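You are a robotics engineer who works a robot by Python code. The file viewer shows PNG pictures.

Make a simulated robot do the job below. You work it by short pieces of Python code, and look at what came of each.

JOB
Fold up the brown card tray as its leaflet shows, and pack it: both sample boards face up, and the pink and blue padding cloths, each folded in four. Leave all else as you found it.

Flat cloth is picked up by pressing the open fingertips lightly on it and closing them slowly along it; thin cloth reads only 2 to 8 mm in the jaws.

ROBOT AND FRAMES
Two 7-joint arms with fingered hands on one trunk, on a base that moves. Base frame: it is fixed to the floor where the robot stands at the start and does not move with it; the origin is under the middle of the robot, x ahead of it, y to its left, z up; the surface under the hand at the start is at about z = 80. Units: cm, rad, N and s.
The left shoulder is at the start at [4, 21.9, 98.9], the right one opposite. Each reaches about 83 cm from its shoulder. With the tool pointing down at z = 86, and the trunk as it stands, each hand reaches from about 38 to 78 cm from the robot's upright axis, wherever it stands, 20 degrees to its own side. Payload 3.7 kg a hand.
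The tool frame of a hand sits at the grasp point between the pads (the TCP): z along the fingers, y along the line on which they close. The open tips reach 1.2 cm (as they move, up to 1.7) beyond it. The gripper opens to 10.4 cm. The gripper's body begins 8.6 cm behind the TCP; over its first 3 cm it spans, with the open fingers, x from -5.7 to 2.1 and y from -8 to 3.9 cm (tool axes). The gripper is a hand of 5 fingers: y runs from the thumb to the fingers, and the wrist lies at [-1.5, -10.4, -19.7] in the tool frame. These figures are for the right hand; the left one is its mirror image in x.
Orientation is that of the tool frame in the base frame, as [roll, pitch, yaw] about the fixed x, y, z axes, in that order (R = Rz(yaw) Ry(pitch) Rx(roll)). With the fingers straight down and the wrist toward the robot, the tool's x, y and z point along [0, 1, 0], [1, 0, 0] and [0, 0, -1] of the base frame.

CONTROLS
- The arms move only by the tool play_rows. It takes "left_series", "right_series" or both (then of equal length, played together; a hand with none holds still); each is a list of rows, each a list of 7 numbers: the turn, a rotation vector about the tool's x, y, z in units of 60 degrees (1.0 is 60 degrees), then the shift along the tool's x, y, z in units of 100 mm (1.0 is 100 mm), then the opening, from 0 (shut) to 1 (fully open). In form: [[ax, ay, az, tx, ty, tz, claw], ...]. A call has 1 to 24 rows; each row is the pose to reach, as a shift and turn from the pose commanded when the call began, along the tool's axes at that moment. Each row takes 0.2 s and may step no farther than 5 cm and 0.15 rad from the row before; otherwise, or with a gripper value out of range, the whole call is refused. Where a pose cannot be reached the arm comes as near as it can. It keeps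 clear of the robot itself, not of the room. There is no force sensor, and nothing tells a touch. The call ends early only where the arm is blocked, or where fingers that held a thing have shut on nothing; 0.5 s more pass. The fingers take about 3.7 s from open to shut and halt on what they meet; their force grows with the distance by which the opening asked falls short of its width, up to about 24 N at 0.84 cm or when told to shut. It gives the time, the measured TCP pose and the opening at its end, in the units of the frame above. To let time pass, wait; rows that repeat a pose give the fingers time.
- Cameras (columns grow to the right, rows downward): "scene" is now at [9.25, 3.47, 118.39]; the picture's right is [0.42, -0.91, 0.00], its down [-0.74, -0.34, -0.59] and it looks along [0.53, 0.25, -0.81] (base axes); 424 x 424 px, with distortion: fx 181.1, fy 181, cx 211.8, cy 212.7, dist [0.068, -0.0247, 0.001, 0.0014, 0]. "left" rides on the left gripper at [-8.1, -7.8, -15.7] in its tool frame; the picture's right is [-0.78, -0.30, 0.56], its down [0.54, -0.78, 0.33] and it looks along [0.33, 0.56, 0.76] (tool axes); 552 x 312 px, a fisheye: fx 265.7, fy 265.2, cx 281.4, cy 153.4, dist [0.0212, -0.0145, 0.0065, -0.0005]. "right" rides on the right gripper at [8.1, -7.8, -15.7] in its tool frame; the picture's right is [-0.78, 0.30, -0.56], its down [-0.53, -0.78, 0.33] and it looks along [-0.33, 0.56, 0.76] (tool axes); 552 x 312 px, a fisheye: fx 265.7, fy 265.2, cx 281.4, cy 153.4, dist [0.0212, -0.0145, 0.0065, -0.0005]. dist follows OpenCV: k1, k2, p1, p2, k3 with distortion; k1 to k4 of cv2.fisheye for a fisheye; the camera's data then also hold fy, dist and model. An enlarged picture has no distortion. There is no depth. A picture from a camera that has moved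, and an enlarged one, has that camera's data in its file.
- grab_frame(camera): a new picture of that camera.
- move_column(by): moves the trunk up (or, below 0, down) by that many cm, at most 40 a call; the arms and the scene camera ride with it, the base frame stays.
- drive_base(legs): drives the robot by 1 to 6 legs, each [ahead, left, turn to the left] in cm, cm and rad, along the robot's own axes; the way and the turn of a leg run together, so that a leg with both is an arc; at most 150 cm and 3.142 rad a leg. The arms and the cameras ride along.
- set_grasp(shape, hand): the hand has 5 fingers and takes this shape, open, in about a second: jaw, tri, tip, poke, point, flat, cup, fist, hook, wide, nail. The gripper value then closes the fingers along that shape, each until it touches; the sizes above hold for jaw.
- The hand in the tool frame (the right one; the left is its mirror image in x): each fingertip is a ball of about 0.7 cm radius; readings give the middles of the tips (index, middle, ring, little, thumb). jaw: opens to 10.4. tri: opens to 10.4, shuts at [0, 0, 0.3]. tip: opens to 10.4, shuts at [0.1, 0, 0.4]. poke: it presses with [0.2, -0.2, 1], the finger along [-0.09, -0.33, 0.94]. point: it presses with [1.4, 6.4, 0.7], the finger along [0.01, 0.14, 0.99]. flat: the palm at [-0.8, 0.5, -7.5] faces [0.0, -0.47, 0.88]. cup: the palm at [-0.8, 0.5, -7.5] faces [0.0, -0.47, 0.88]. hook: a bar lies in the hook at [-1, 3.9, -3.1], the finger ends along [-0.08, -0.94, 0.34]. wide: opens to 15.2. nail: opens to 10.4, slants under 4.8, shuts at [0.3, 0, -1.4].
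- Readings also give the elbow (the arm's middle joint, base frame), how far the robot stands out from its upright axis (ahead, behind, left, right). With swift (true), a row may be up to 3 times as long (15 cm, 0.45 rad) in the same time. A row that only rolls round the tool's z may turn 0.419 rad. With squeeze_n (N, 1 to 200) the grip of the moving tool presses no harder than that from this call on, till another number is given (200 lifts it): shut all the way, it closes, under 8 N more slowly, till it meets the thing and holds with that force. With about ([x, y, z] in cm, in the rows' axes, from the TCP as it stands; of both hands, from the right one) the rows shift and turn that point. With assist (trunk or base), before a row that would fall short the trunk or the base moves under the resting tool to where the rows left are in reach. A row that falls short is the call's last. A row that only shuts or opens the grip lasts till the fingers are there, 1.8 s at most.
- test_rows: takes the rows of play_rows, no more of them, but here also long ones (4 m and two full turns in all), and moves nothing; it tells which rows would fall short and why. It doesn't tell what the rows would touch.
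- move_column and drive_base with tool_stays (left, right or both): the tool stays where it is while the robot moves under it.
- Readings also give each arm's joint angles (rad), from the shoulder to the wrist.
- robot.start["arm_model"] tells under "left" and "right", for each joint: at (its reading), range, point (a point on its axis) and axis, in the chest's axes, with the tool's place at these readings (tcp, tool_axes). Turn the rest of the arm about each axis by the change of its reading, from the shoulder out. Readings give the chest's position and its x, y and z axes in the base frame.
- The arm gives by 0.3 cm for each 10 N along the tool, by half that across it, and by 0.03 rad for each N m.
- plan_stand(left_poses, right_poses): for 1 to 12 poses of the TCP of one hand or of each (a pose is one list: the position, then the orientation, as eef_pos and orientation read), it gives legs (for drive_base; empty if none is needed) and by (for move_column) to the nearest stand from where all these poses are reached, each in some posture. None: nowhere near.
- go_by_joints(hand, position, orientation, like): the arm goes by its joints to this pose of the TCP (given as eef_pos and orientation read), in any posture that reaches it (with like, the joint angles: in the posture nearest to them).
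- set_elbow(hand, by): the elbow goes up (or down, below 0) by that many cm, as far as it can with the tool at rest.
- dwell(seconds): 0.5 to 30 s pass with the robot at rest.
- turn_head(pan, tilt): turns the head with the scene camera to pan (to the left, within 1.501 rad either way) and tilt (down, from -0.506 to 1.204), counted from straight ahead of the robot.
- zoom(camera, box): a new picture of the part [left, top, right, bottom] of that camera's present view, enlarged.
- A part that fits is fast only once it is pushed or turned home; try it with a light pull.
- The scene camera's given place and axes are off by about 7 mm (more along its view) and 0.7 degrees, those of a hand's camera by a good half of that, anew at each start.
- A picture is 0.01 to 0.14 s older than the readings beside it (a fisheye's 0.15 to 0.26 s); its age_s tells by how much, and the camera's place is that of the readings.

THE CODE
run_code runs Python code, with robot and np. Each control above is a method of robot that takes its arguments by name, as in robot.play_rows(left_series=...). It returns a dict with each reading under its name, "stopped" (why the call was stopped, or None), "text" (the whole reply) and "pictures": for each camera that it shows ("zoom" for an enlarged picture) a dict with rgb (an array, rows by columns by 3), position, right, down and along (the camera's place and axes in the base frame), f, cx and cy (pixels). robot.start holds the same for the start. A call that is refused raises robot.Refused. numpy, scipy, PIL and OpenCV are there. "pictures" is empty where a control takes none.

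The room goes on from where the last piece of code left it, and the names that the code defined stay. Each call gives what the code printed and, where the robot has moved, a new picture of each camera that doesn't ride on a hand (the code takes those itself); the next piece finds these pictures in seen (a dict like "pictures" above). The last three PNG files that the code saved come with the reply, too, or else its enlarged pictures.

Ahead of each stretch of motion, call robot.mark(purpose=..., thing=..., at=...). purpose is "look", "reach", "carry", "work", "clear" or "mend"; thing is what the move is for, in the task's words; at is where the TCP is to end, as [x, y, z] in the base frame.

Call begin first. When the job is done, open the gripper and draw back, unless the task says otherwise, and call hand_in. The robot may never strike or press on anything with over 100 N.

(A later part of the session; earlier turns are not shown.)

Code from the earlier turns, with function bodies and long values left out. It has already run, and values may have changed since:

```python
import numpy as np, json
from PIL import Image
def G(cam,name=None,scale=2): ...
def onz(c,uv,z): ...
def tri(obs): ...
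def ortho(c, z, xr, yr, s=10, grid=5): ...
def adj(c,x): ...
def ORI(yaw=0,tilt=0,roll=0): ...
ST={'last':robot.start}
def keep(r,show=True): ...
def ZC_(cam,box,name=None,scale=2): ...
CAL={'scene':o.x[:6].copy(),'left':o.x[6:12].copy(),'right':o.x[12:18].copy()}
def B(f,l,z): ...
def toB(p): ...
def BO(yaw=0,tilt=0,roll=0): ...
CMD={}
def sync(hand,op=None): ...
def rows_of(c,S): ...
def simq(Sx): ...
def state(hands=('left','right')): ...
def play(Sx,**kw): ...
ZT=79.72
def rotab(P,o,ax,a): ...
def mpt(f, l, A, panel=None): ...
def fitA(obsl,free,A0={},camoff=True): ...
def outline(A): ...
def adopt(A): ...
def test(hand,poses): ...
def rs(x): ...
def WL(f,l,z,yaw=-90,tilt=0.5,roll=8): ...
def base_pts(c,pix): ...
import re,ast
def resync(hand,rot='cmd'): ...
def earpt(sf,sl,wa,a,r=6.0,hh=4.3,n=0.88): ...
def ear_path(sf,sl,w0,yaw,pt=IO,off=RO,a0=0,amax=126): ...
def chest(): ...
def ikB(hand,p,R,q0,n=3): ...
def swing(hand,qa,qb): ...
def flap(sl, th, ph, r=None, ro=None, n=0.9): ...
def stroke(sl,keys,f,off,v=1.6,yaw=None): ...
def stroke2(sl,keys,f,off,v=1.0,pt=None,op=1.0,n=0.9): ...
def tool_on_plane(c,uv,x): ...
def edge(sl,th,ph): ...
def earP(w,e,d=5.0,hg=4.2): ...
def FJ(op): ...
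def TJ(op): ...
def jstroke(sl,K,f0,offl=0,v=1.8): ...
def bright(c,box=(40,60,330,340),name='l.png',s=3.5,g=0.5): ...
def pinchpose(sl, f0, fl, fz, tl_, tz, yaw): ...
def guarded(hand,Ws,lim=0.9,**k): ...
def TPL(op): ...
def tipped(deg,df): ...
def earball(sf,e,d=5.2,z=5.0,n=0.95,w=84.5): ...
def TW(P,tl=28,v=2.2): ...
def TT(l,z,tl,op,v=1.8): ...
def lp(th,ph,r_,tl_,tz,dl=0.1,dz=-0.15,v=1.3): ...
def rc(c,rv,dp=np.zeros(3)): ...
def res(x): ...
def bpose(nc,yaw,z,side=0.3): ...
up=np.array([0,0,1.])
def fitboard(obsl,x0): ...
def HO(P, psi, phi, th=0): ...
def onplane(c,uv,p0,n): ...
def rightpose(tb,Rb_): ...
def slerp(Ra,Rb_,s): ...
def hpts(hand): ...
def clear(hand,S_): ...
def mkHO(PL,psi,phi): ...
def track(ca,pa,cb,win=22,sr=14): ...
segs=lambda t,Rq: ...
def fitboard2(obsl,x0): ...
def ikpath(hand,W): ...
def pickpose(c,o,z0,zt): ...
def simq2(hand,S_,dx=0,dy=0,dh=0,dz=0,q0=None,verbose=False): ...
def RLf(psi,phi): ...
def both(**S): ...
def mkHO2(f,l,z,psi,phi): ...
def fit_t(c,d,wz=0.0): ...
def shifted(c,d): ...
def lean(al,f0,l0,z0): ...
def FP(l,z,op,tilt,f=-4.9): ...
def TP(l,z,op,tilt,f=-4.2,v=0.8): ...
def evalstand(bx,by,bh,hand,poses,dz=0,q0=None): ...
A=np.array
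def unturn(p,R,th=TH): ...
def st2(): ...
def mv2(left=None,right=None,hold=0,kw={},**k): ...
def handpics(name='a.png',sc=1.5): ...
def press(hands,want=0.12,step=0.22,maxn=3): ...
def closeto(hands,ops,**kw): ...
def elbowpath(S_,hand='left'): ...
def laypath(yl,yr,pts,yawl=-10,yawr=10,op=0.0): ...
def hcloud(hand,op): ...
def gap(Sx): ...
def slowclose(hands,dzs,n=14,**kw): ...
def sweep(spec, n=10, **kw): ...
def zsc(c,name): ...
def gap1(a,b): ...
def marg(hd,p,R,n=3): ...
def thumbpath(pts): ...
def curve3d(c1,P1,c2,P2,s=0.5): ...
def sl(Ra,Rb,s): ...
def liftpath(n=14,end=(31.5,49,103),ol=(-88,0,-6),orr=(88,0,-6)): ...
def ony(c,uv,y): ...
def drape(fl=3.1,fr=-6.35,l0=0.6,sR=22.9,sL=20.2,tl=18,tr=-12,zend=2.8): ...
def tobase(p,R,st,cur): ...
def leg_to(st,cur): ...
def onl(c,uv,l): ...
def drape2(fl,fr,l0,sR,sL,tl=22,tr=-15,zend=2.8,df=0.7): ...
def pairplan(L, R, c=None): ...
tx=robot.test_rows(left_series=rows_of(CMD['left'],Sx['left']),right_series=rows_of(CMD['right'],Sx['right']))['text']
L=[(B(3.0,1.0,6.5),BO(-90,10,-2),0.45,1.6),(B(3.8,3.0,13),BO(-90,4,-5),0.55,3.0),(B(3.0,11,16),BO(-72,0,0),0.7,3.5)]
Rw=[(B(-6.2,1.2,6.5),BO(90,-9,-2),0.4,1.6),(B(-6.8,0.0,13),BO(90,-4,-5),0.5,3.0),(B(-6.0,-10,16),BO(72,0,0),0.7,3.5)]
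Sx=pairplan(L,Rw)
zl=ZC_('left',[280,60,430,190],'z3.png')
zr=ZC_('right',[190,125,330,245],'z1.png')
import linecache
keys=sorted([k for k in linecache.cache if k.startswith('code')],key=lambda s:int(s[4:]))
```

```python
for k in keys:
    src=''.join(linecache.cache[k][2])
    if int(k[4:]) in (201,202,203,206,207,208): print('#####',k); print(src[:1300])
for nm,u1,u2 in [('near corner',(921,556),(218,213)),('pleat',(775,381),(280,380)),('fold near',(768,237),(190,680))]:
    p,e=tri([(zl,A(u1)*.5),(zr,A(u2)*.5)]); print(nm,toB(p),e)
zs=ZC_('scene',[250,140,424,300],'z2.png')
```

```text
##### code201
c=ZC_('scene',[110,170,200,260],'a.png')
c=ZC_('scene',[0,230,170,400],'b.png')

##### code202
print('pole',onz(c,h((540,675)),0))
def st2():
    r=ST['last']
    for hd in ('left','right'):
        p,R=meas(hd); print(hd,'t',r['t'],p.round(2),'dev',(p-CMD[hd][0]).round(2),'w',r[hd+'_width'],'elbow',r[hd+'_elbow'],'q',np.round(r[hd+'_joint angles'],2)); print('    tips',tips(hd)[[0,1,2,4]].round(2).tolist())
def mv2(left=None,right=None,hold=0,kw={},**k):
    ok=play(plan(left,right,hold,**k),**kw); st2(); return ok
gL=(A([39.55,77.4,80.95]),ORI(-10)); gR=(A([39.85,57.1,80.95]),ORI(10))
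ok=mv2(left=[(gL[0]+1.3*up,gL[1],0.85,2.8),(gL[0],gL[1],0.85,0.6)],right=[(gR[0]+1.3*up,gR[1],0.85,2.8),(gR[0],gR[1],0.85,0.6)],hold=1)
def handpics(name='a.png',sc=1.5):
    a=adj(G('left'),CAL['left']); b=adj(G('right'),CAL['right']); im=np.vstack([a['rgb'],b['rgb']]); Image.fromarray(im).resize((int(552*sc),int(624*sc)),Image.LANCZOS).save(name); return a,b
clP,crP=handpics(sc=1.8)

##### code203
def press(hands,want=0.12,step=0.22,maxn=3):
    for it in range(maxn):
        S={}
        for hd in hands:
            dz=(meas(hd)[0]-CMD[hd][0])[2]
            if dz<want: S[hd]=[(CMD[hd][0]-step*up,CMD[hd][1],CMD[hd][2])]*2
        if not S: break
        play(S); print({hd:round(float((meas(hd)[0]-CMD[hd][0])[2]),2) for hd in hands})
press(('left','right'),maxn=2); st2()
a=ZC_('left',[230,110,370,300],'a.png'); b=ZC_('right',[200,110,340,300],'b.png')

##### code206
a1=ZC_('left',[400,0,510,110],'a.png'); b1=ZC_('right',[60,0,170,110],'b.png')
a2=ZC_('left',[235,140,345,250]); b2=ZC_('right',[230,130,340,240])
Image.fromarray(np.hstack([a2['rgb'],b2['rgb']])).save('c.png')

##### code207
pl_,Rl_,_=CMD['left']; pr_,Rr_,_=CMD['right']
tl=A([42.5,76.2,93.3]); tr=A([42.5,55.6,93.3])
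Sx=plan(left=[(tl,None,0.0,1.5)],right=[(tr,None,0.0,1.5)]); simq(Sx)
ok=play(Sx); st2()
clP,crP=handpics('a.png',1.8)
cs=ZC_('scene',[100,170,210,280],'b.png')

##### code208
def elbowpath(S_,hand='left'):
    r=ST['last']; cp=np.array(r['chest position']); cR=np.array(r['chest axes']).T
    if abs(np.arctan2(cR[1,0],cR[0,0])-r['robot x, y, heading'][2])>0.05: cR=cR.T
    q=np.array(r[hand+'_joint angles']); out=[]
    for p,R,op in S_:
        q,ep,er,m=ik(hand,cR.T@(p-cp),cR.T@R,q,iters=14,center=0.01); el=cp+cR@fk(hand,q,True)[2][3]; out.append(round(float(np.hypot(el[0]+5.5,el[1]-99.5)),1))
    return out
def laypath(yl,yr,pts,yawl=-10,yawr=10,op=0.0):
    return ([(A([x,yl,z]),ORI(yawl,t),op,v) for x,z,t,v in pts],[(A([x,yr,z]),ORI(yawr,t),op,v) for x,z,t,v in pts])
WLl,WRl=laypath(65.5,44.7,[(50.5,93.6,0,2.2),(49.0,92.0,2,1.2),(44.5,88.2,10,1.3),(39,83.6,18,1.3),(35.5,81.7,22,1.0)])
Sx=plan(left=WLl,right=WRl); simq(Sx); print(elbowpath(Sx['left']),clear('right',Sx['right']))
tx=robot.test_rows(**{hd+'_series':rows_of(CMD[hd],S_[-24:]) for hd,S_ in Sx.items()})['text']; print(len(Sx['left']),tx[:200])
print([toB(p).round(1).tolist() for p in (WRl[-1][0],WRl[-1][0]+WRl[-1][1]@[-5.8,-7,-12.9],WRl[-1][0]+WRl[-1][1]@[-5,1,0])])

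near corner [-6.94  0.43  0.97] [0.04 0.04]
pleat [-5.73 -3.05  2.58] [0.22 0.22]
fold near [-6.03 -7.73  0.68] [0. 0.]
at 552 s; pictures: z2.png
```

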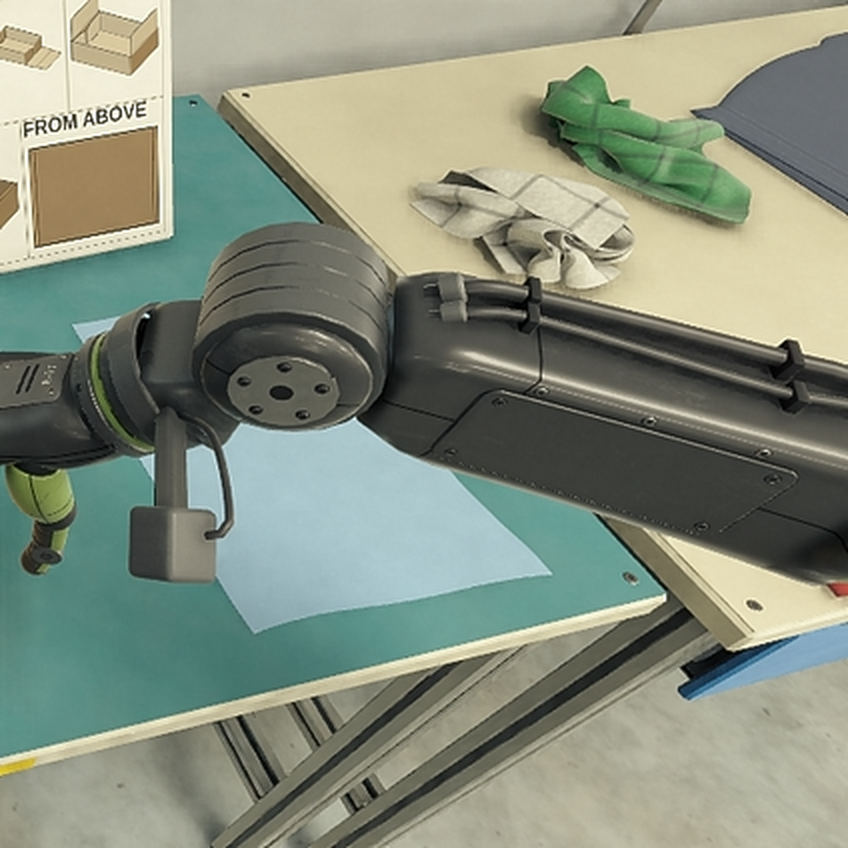

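```python
cs=adj(G('scene'),CAL['scene'])
for uv in [(297,306),(313,311),(309,300)]: print('leg foot',onz(cs,uv,0).round(1))
sz=zsc(zs,'z2.png')
for nm,uv in [('NL',(254,633)),('NR',(552,574)),('FL',(73,325))]: print(nm,onz(zs,A(uv)*sz,79.8).round(1))
print('table corner',onz(zs,A((664,597))*sz,ZT).round(1),'neighbour corner',[onz(zs,A((752,643))*sz,z).round(1).tolist() for z in (80,82,84,86)],'its far corner',[onz(zs,A((225,90))*sz,z).round(1).tolist() for z in (80,82,84,86)])
print(ST['last']['text'][-900:])
My=np.diag([1,-1,1.]); Mx=np.diag([-1,1,1.])
def ORM(yaw,tilt=0,roll=0): return ORI(-yaw,tilt,-roll)
print(np.allclose(My@ORI(-46,27,-33)@Mx,ORM(-46,27,-33)))
fl=[(A([42.6,-13.7,92]),ORI(-10)),(A([42.6,-13.7,81]),ORI(-10)),(A([46.5,-13.7,81]),ORI(-10)),(A([50.5,-7.7,94]),ORI(-10)),(A([35,-7.7,82]),ORI(-10,22)),(A([30,-7.7,82.3]),ORI(-10,18)),(A([31,-18,86]),ORI(-50)),(A([31,-29,81]),ORI(-87)),(A([31,-24,88.6]),ORI(-87,0,15)),(A([32,-12,112]),ORI(-90,0,5))]
fr=[(A([42.6,-33.9,92]),ORI(10)),(A([42.6,-33.9,81]),ORI(10)),(A([46.5,-33.9,81]),ORI(10)),(A([50.5,-27.9,94]),ORI(10)),(A([35,-27.9,82]),ORI(10,22)),(A([30,-27.9,82.3]),ORI(10,18)),(A([36,-38,86]),ORI(30,20,20)),(A([36.7,-28,83.5]),ORI(46,27,33)),(A([38,-23.6,82.5]),ORI(46,27,33)),(A([41,-12,110]),ORI(90,0,5))]
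for st in [(-8,-3,-0.21),(-8,-8,-0.2),(-8,-8,-0.1),(-6,-3,-0.21),(-8,-14,-0.1)]: print(st,evalstand(*st,'left',fl),'|',evalstand(*st,'right',fr))
# mirrored drape in the tray's left half
dl=[(B(-7.0,-2,25),BO(-90,0,5)),(B(-7.0,9.3,10),BO(-90,0,5)),(B(-6.2,2,3),BO(-90,-15,2))]; dr=[(B(2.2,-2,22),BO(90,0,5)),(B(2.2,9.7,9),BO(90,0,5)),(B(3,3,3),BO(90,22,2))]
for st in [(-8,-3,0.2),(-8,10,0.1),(-8,15,-0.1),(-8,20,-0.1),(-8,25,-0.2),(-6,30,-0.3),(-4.4,37.9,-0.44)]: print(st,evalstand(*st,'left',dl),'|',evalstand(*st,'right',dr))
```

```text
leg foot [ 26.9 -40.5   0. ]
leg foot [ 22.1 -49.5   0. ]
leg foot [ 29.  -50.8   0. ]
NL [ 26.5 -11.8  79.8]
NR [ 26.5 -36.   79.8]
FL [ 58.2 -11.   79.8]
table corner [ 23.2 -42.8  79.7] neighbour corner [[18.8, -45.7, 80.0], [18.3, -43.4, 82.0], [17.8, -41.1, 84.0], [17.2, -38.8, 86.0]] its far corner [[92.2, -44.3, 80.0], [89.3, -42.0, 82.0], [86.4, -39.7, 84.0], [83.5, -37.4, 86.0]]
7, 4.3, -1.25], [0.08, -4.49, 0.33]]
left_joint angles: [1.368, 0.688, -1.408, 1.522, 1.782, -1.052, -0.653]
left_elbow: [29.21, 62.22, 115.21]
right_eef_pos: [29.66, 10.65, 95.65]
right_orientation: [3.141, 0.005, 2.508]
right_width: 7.19
right_shape: jaw
right_fingertips: [[0.64, 4.27, 0.49], [-1.08, 4.36, 0.44], [-2.84, 4.39, 0.02], [-4.17, 4.61, -1.36], [0.03, -4.43, 0.37]]
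right_joint angles: [1.319, 0.935, -1.436, 2.131, 1.368, -0.946, 0.056]
right_elbow: [6.49, -21.8, 115.2]
left joints allow a turn about the tool's z of: [2.269, -3.491]
right joints allow a turn about the tool's z of: [2.443, -3.316]
trunk travel left (down, up): [-43.7, 3.4]
robot x, y, heading: [-7.55, 28.46, -0.203]
stands out: [58.0, 32.0, 48.0, 53.0]
chest position: [-7.42, 28.22, 120.01]
chest axes: [[0.9799, -0.1997, -0.0019], [0.1997, 0.9799, 0.0003], [0.0018, -0.0007, 1.0]]
head pan, tilt: [0.002, 0.848]
True
(-8, -3, -0.21) 0.42 0.63 0.61 0.58 0.42 0.35 0.60 0.38 0.55 0.58 pole 77 | 0.81 0.97 1.02 0.87 0.50 0.34 0.25 0.71 0.87 0.63
(-8, -8, -0.2) 0.43 0.65 0.73 0.61 0.38 0.27 0.48 0.53 0.61 0.49 pole 77 | 0.75 0.91 0.96 0.81 0.46 0.31 0.17 0.62 0.80 0.53
(-8, -8, -0.1) 0.47 0.66 0.62 0.64 0.44 0.32 0.55 0.41 0.59 0.58 pole 76 | 0.65 0.81 0.99 0.81 0.40 0.25 0.20 0.66 0.83 0.68
(-6, -3, -0.21) 0.38 0.59 0.63 0.55 0.36 0.31 0.55 0.38 0.54 0.51 pole 78 | 0.72 0.88 1.06 0.85 0.44 0.29 0.25 0.70 0.87 0.69
(-8, -14, -0.1) 0.50 0.72 0.79 0.67 0.35 0.22 0.43 0.60 0.53 0.50 pole 76 | 0.63 0.79 0.96 0.76 0.40 0.26 0.21 0.53 0.72 0.52
(-8, -3, 0.2) 0.43 0.45 0.66 pole 57 | 0.59 0.08 0.56
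(-8, 10, 0.1) 0.59 0.64 0.72 pole 48 | 0.79 0.44 0.78
(-8, 15, -0.1) 0.53 0.70 0.72 pole 46 | 0.68 0.28 0.61
(-8, 20, -0.1) 0.59 0.70 0.77 pole 45 | 0.74 0.43 0.72
(-8, 25, -0.2) 0.57 0.63 0.78 pole 45 | 0.70 0.41 0.67
(-6, 30, -0.3) 0.52 0.51 0.73 pole 47 | 0.66 0.43 0.66
(-4.4, 37.9, -0.44) 0.55 0.45 0.77 pole 51 | 0.57 0.42 0.59
at 552 s; pictures: none, as the robot has not moved
```

```python
cur=ST['last']['robot x, y, heading']; S1=(-9.0,-3.0,-0.2)
pL,RL=tobase(A([42.4,-13.6,92.5]),ORI(-10),S1,cur); pR,RR=tobase(A([42.4,-33.9,92.5]),ORI(10),S1,cur)
pl,Rl,_=CMD['left']; pr,Rr,_=CMD['right']
L=[((pl+pL)/2+A([0,2.5,1]),sl(Rl,RL,0.55),0.75,3.0),(pL,RL,0.78,3.0)]
Rw=[((pr+pR)/2+A([0,-4.5,1]),sl(Rr,RR,0.55),0.75,3.0),(pR,RR,0.78,3.0)]
Sx=pairplan(L,Rw); print(gap(Sx),clear('left',Sx['left']),clear('right',Sx['right'])); simq(Sx)
tx=robot.test_rows(left_series=rows_of(CMD['left'],Sx['left']),right_series=rows_of(CMD['right'],Sx['right']))['text']; print(tx[:40],leg_to(S1,cur))
if tx.startswith('every') and min(gap(Sx))>0.5:
    robot.mark(purpose='reach',thing='blue padding cloth, middle line',at=[42.4,-13.6,81.0])
    if play(Sx):
        r=keep(robot.drive_base(legs=[leg_to(S1,cur)])); print(r['stopped'],r['robot x, y, heading'])
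        for hd in ('left','right'): sync(hd); resync(hd,rot='meas')
        st2()
        a,b=handpics('a.png',1.6); cs=ZC_('scene',[170,160,350,320],'z2.png')
        Image.fromarray(np.hstack([ortho(c,79.8,(20,64),(-44,-4),s=12) for c in (a,b,cs)])).save('o.png')
```

```text
[11.6, 12.1, 12.5, 13.1, 13.9, 14.9, 16.1, 15.4, 13.0, 10.0, 7.2, 4.5, 1.9] 4.6 5.9
left 13 min margin 0.49 at 12 [ 1.29  0.3  -1.47  1.67  0.67 -1.48  1.39]
right 13 min margin 0.39 at 0 [ 1.2   0.84 -1.29  1.66  1.03 -1.    0.49]
every row is in reach
left fingertips at [4.8757184347646865, -31.113698166897574, 0.0030000000000000027]
None [-8.93, -3.58, -0.197]
left resync [-0.04  0.    0.06]
right resync [0.02 0.15 0.06]
left t 558.6 [ 42.78 -13.65  92.46] dev [ 0.03 -0.01 -0.06] w 8.03 elbow [30.39, 19.11, 113.49] q [ 1.36  0.3  -1.56  1.68  0.72 -1.44  1.45]
    tips [[47.37, -15.04, 92.1], [47.69, -13.35, 92.03], [47.91, -11.71, 92.34], [38.05, -12.81, 92.14]]
right t 558.6 [ 42.78 -34.04  92.42] dev [-0.06 -0.14 -0.06] w 8.09 elbow [7.3, -52.18, 114.29] q [ 1.29  0.87 -1.43  1.68  1.06 -0.94  0.54]
    tips [[47.31, -32.55, 92.05], [47.54, -34.23, 92.06], [47.98, -35.98, 92.38], [38.0, -34.98, 92.16]]
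at 559 s; pictures: scene, a.png, z2.png, o.png
```

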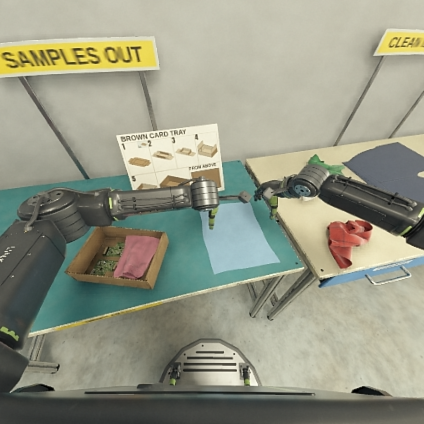

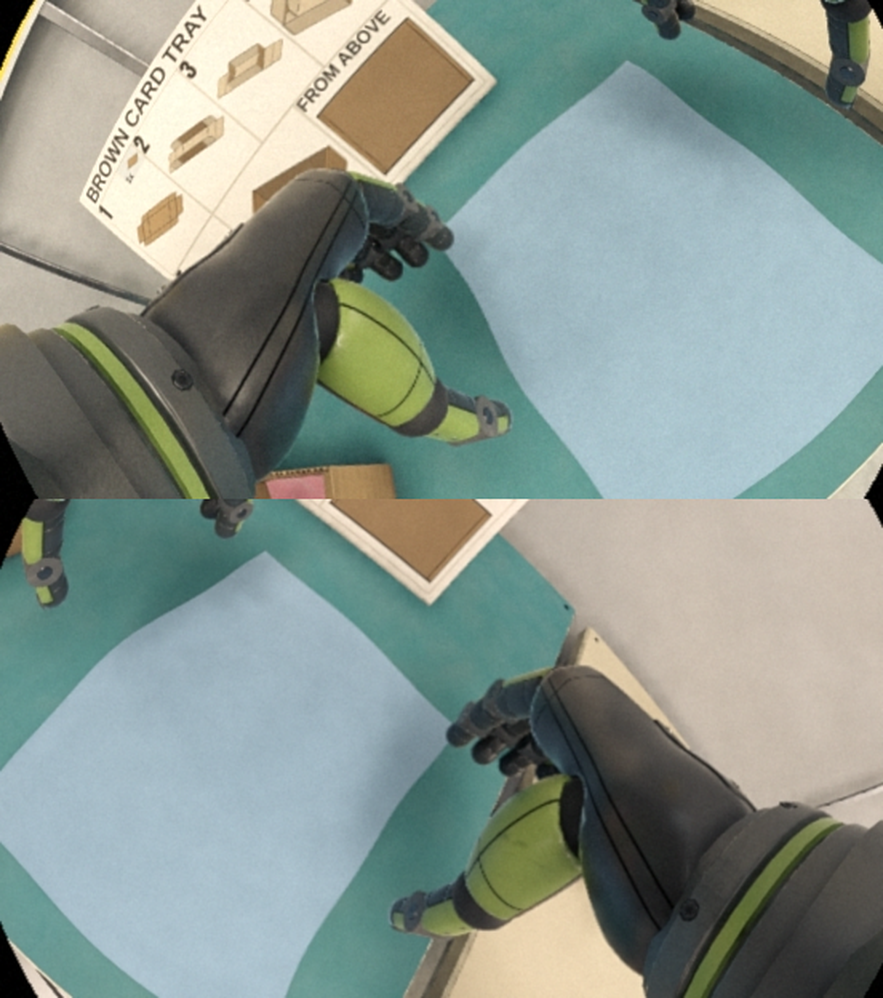

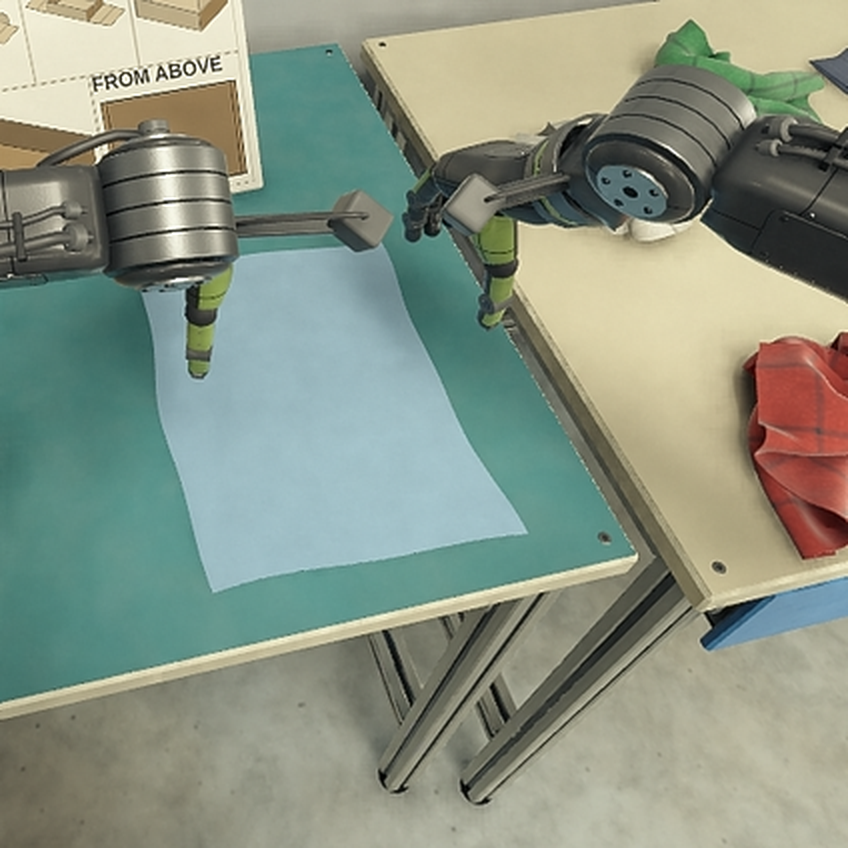

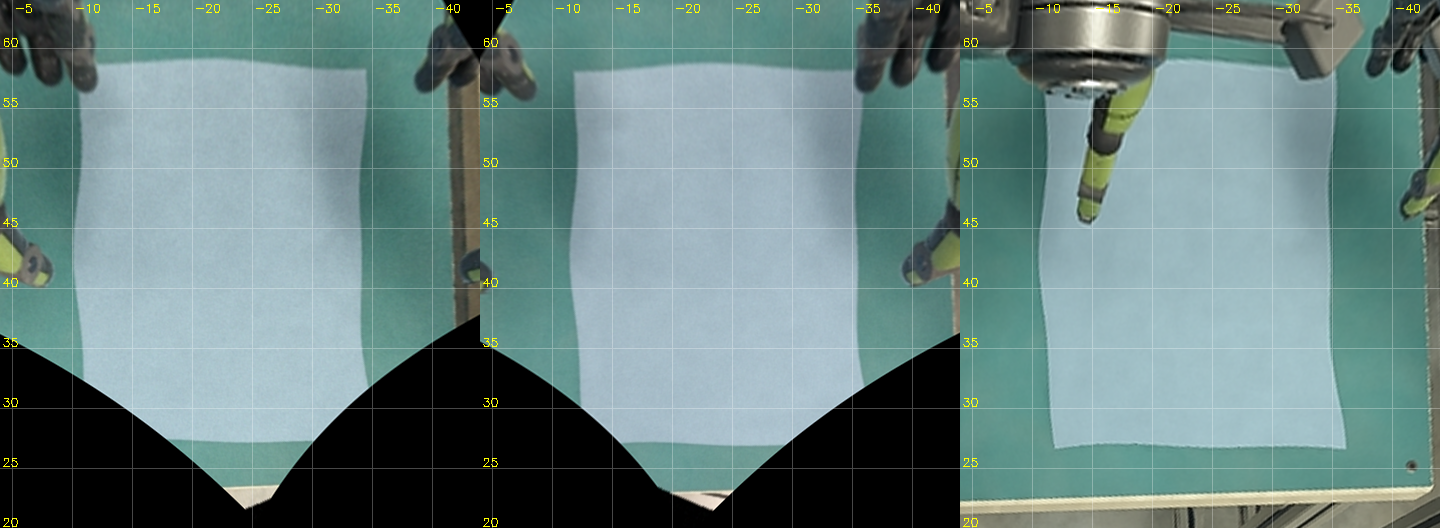

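```python
gL=(A([43.3,-12.7,80.95]),ORI(-10)); gR=(A([42.85,-33.1,80.95]),ORI(10)); op=0.78
robot.mark(purpose='reach',thing='blue padding cloth, middle line',at=[float(x) for x in gL[0]])
ok=mv2(left=[(gL[0]+1.3*up,gL[1],op,2.8),(gL[0],gL[1],op,0.6)],right=[(gR[0]+1.3*up,gR[1],op,2.8),(gR[0],gR[1],op,0.6)],hold=1)
a,b=handpics('a.png',1.8)
```

```text
left t 560.3 [ 43.33 -12.66  80.9 ] dev [ 0.03  0.04 -0.05] w 8.03 elbow [28.59, 18.89, 107.81] q [ 1.17  0.29 -1.66  1.52  0.52 -1.24  1.5 ]
    tips [[47.92, -14.06, 80.54], [48.24, -12.37, 80.47], [48.47, -10.73, 80.78], [38.61, -11.82, 80.58]]
right t 560.3 [ 42.83 -33.13  80.95] dev [-0.02 -0.03  0.  ] w 8.06 elbow [7.9, -50.0, 108.91] q [ 1.08  0.78 -1.46  1.52  0.87 -0.74  0.6 ]
    tips [[47.37, -31.68, 80.57], [47.59, -33.35, 80.58], [48.02, -35.11, 80.9], [38.05, -34.04, 80.7]]
at 560 s; pictures: scene, a.png
```

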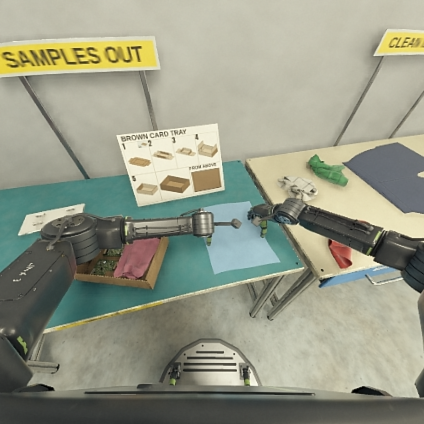

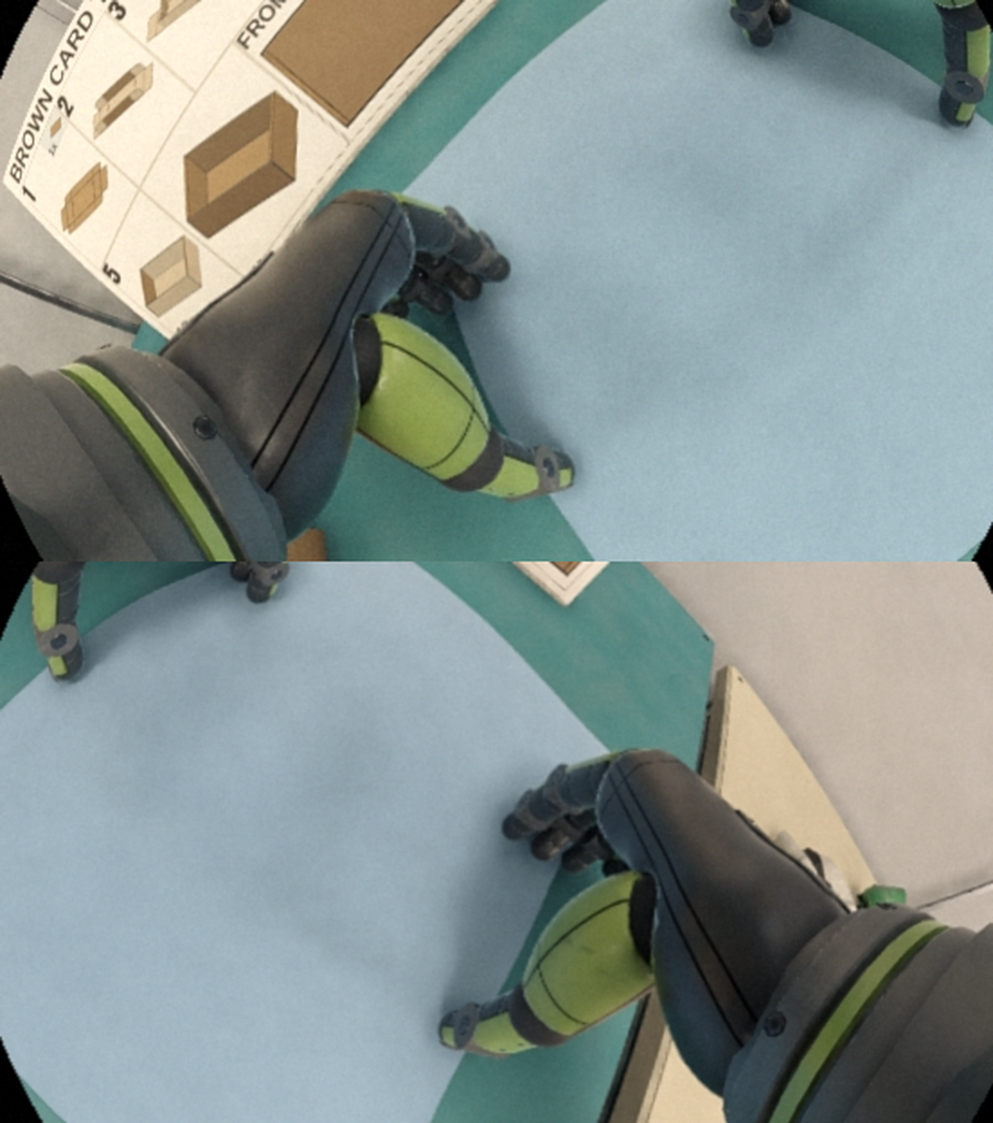

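```python
press(('left','right'),maxn=3); st2()
za=ZC_('left',[230,110,370,300],'z3.png'); zb=ZC_('right',[200,110,340,300],'z1.png')
```

```text
{'left': 0.1, 'right': 0.17}
{'left': 0.34, 'right': 0.2}
left t 561.9 [ 43.44 -12.67  80.85] dev [0.14 0.03 0.34] w 8.29 elbow [28.59, 18.8, 107.7] q [ 1.17  0.28 -1.66  1.51  0.51 -1.24  1.5 ]
    tips [[48.03, -14.07, 80.52], [48.29, -12.45, 80.45], [48.58, -10.74, 80.77], [38.66, -11.73, 80.46]]
right t 561.9 [ 42.86 -33.15  80.93] dev [ 0.01 -0.05  0.2 ] w 7.97 elbow [7.9, -50.0, 108.8] q [ 1.08  0.77 -1.46  1.51  0.86 -0.74  0.6 ]
    tips [[47.4, -31.7, 80.57], [47.62, -33.37, 80.58], [48.05, -35.13, 80.91], [38.12, -34.0, 80.53]]
at 562 s; pictures: scene, z3.png, z1.png
```

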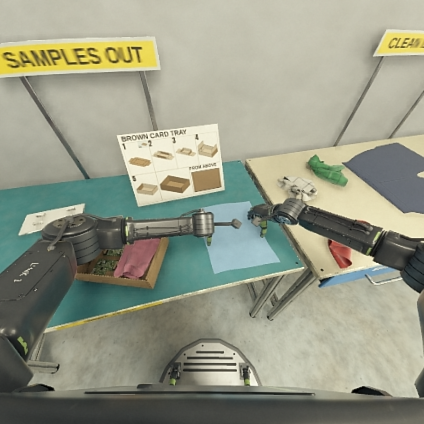

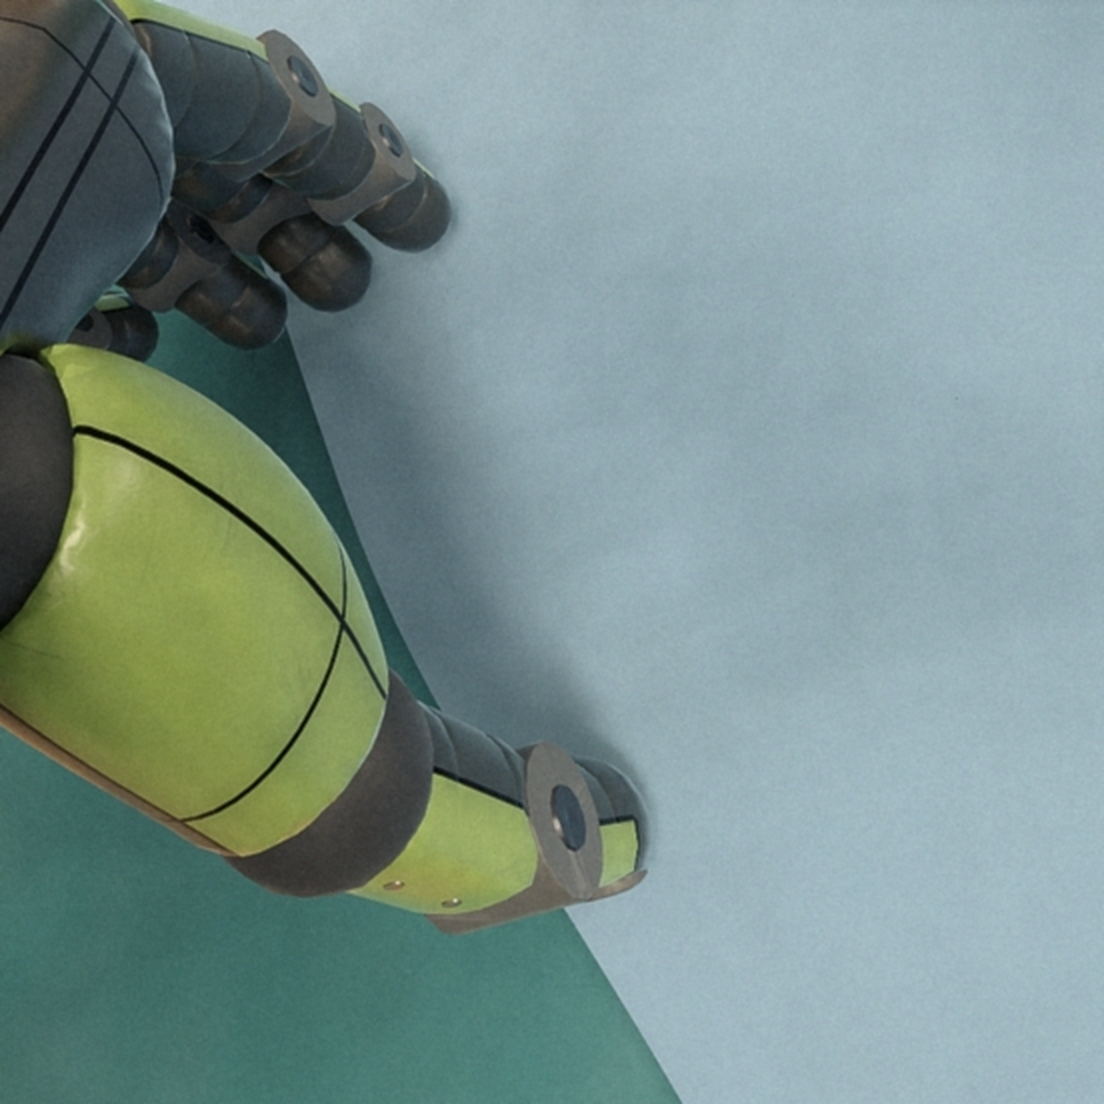

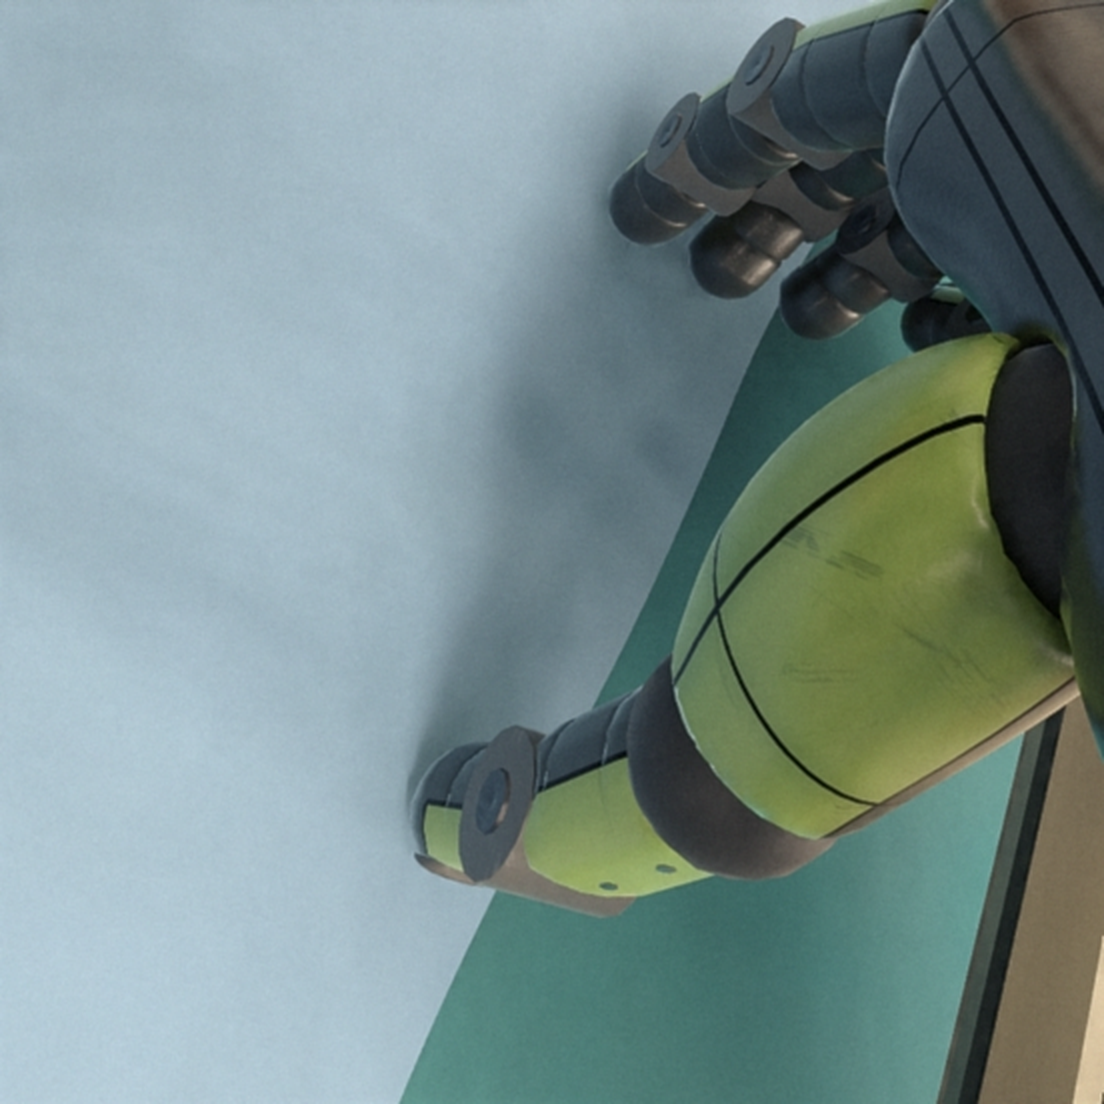

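```python
def playrob(S,**kw):
    S={k:list(v) for k,v in S.items()}; end={hd:S[hd][-1] for hd in S}
    for it in range(4):
        if play(S,**kw): return True
        if 'held thing' not in (ST['last'].get('stopped') or ''): return False
        k=int(re.search(r'row (\d+)',ST['last']['stopped']).group(1))
        for hd in S: resync(hd,rot='meas'); S[hd]=S[hd][k:] or [end[hd]]
    return False
n=16; SW={}
for hd,dz in (('left',0.13),('right',0.0)):
    p,R,o=CMD[hd]; SW[hd]=[(p+A([1,0,0])*5.2*o*0.985*s+up*dz*min(1,6*s),R,o*(1-s)) for s in np.linspace(1/n,1,n)]
robot.mark(purpose='work',thing='blue padding cloth: gather its middle line',at=[float(x) for x in SW['left'][-1][0]])
ok=playrob({k:v[:8] for k,v in SW.items()},squeeze_n=15); st2()
a,b=handpics('a.png',1.6); cs=ZC_('scene',[170,160,350,320],'z2.png')
Image.fromarray(np.hstack([ortho(c,79.8,(20,64),(-44,-4),s=12) for c in (a,b,cs)])).save('o.png')
```

```text
left t 564.0 [ 45.44 -12.76  80.77] dev [ 0.14 -0.06  0.13] w 3.45 elbow [28.7, 18.41, 108.01] q [ 1.17  0.27 -1.65  1.43  0.55 -1.18  1.44]
    tips [[47.52, -13.73, 80.46], [48.09, -12.1, 80.46], [48.3, -10.53, 80.83], [44.18, -12.78, 80.81]]
right t 564.0 [ 44.89 -33.19  80.93] dev [ 0.04 -0.09  0.2 ] w 3.6 elbow [9.42, -48.89, 109.1] q [ 1.11  0.72 -1.49  1.41  0.93 -0.71  0.54]
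    tips [[47.18, -32.2, 80.54], [47.6, -33.8, 80.61], [47.87, -35.54, 80.89], [42.77, -33.4, 80.73]]
at 565 s; pictures: scene, a.png, z2.png, o.png
```

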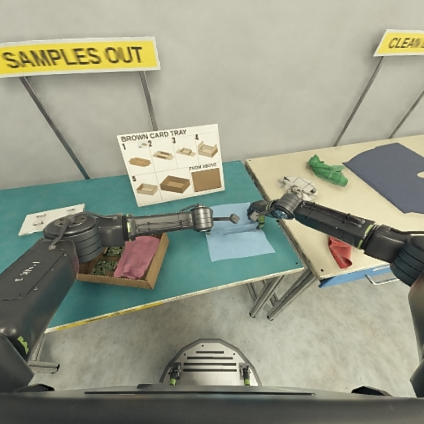

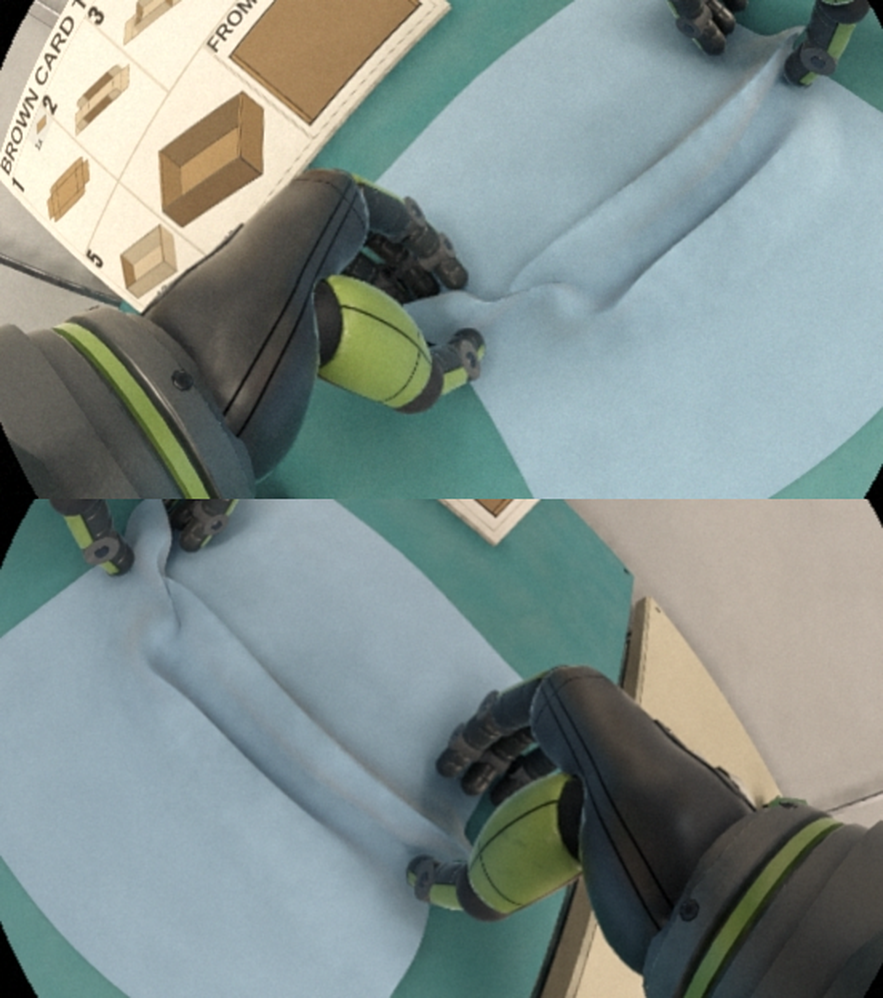

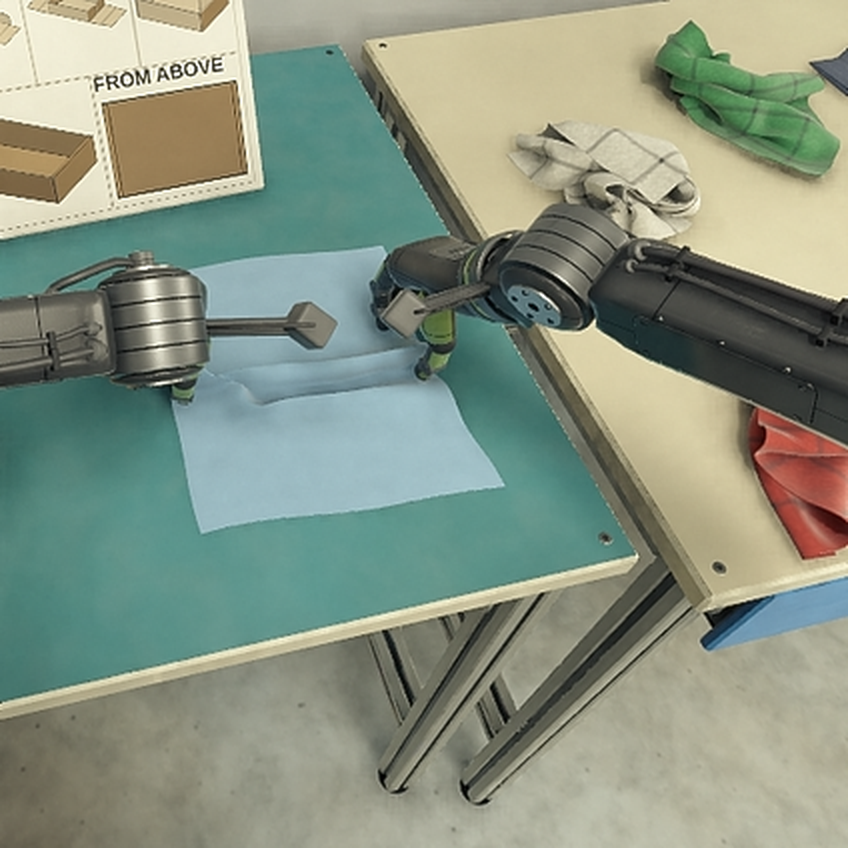

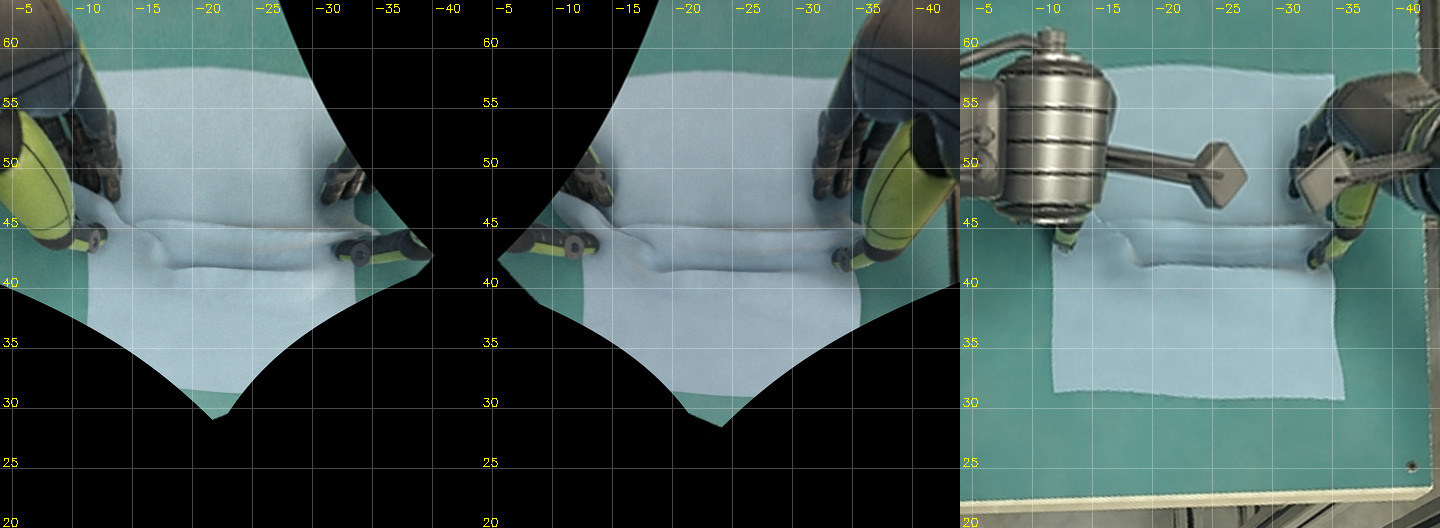

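```python
ok=playrob({k:v[8:]+[v[-1]] for k,v in SW.items()},squeeze_n=15); st2()
a,b=handpics('a.png',1.6); cs=ZC_('scene',[170,160,350,320],'z2.png')
Image.fromarray(np.hstack([ortho(c,79.8,(20,64),(-44,-4),s=12) for c in (a,b,cs)])).save('o.png')
```

```text
left t 567.1 [ 47.26 -12.7   80.8 ] dev [-0.04  0.    0.16] w 1.04 elbow [28.71, 17.81, 108.11] q [ 1.18  0.25 -1.63  1.35  0.57 -1.14  1.39]
    tips [[48.31, -13.53, 80.47], [48.47, -11.8, 80.51], [48.68, -10.2, 80.75], [46.99, -12.79, 80.96]]
right t 567.1 [ 46.73 -33.19  80.95] dev [-0.12 -0.09  0.22] w 3.97 elbow [10.81, -47.71, 109.08] q [ 1.13  0.66 -1.48  1.31  0.99 -0.7   0.47]
    tips [[49.29, -32.1, 80.51], [49.55, -33.77, 80.53], [50.01, -35.49, 80.89], [44.04, -33.61, 80.67]]
at 567 s; pictures: scene, a.png, z2.png, o.png
```

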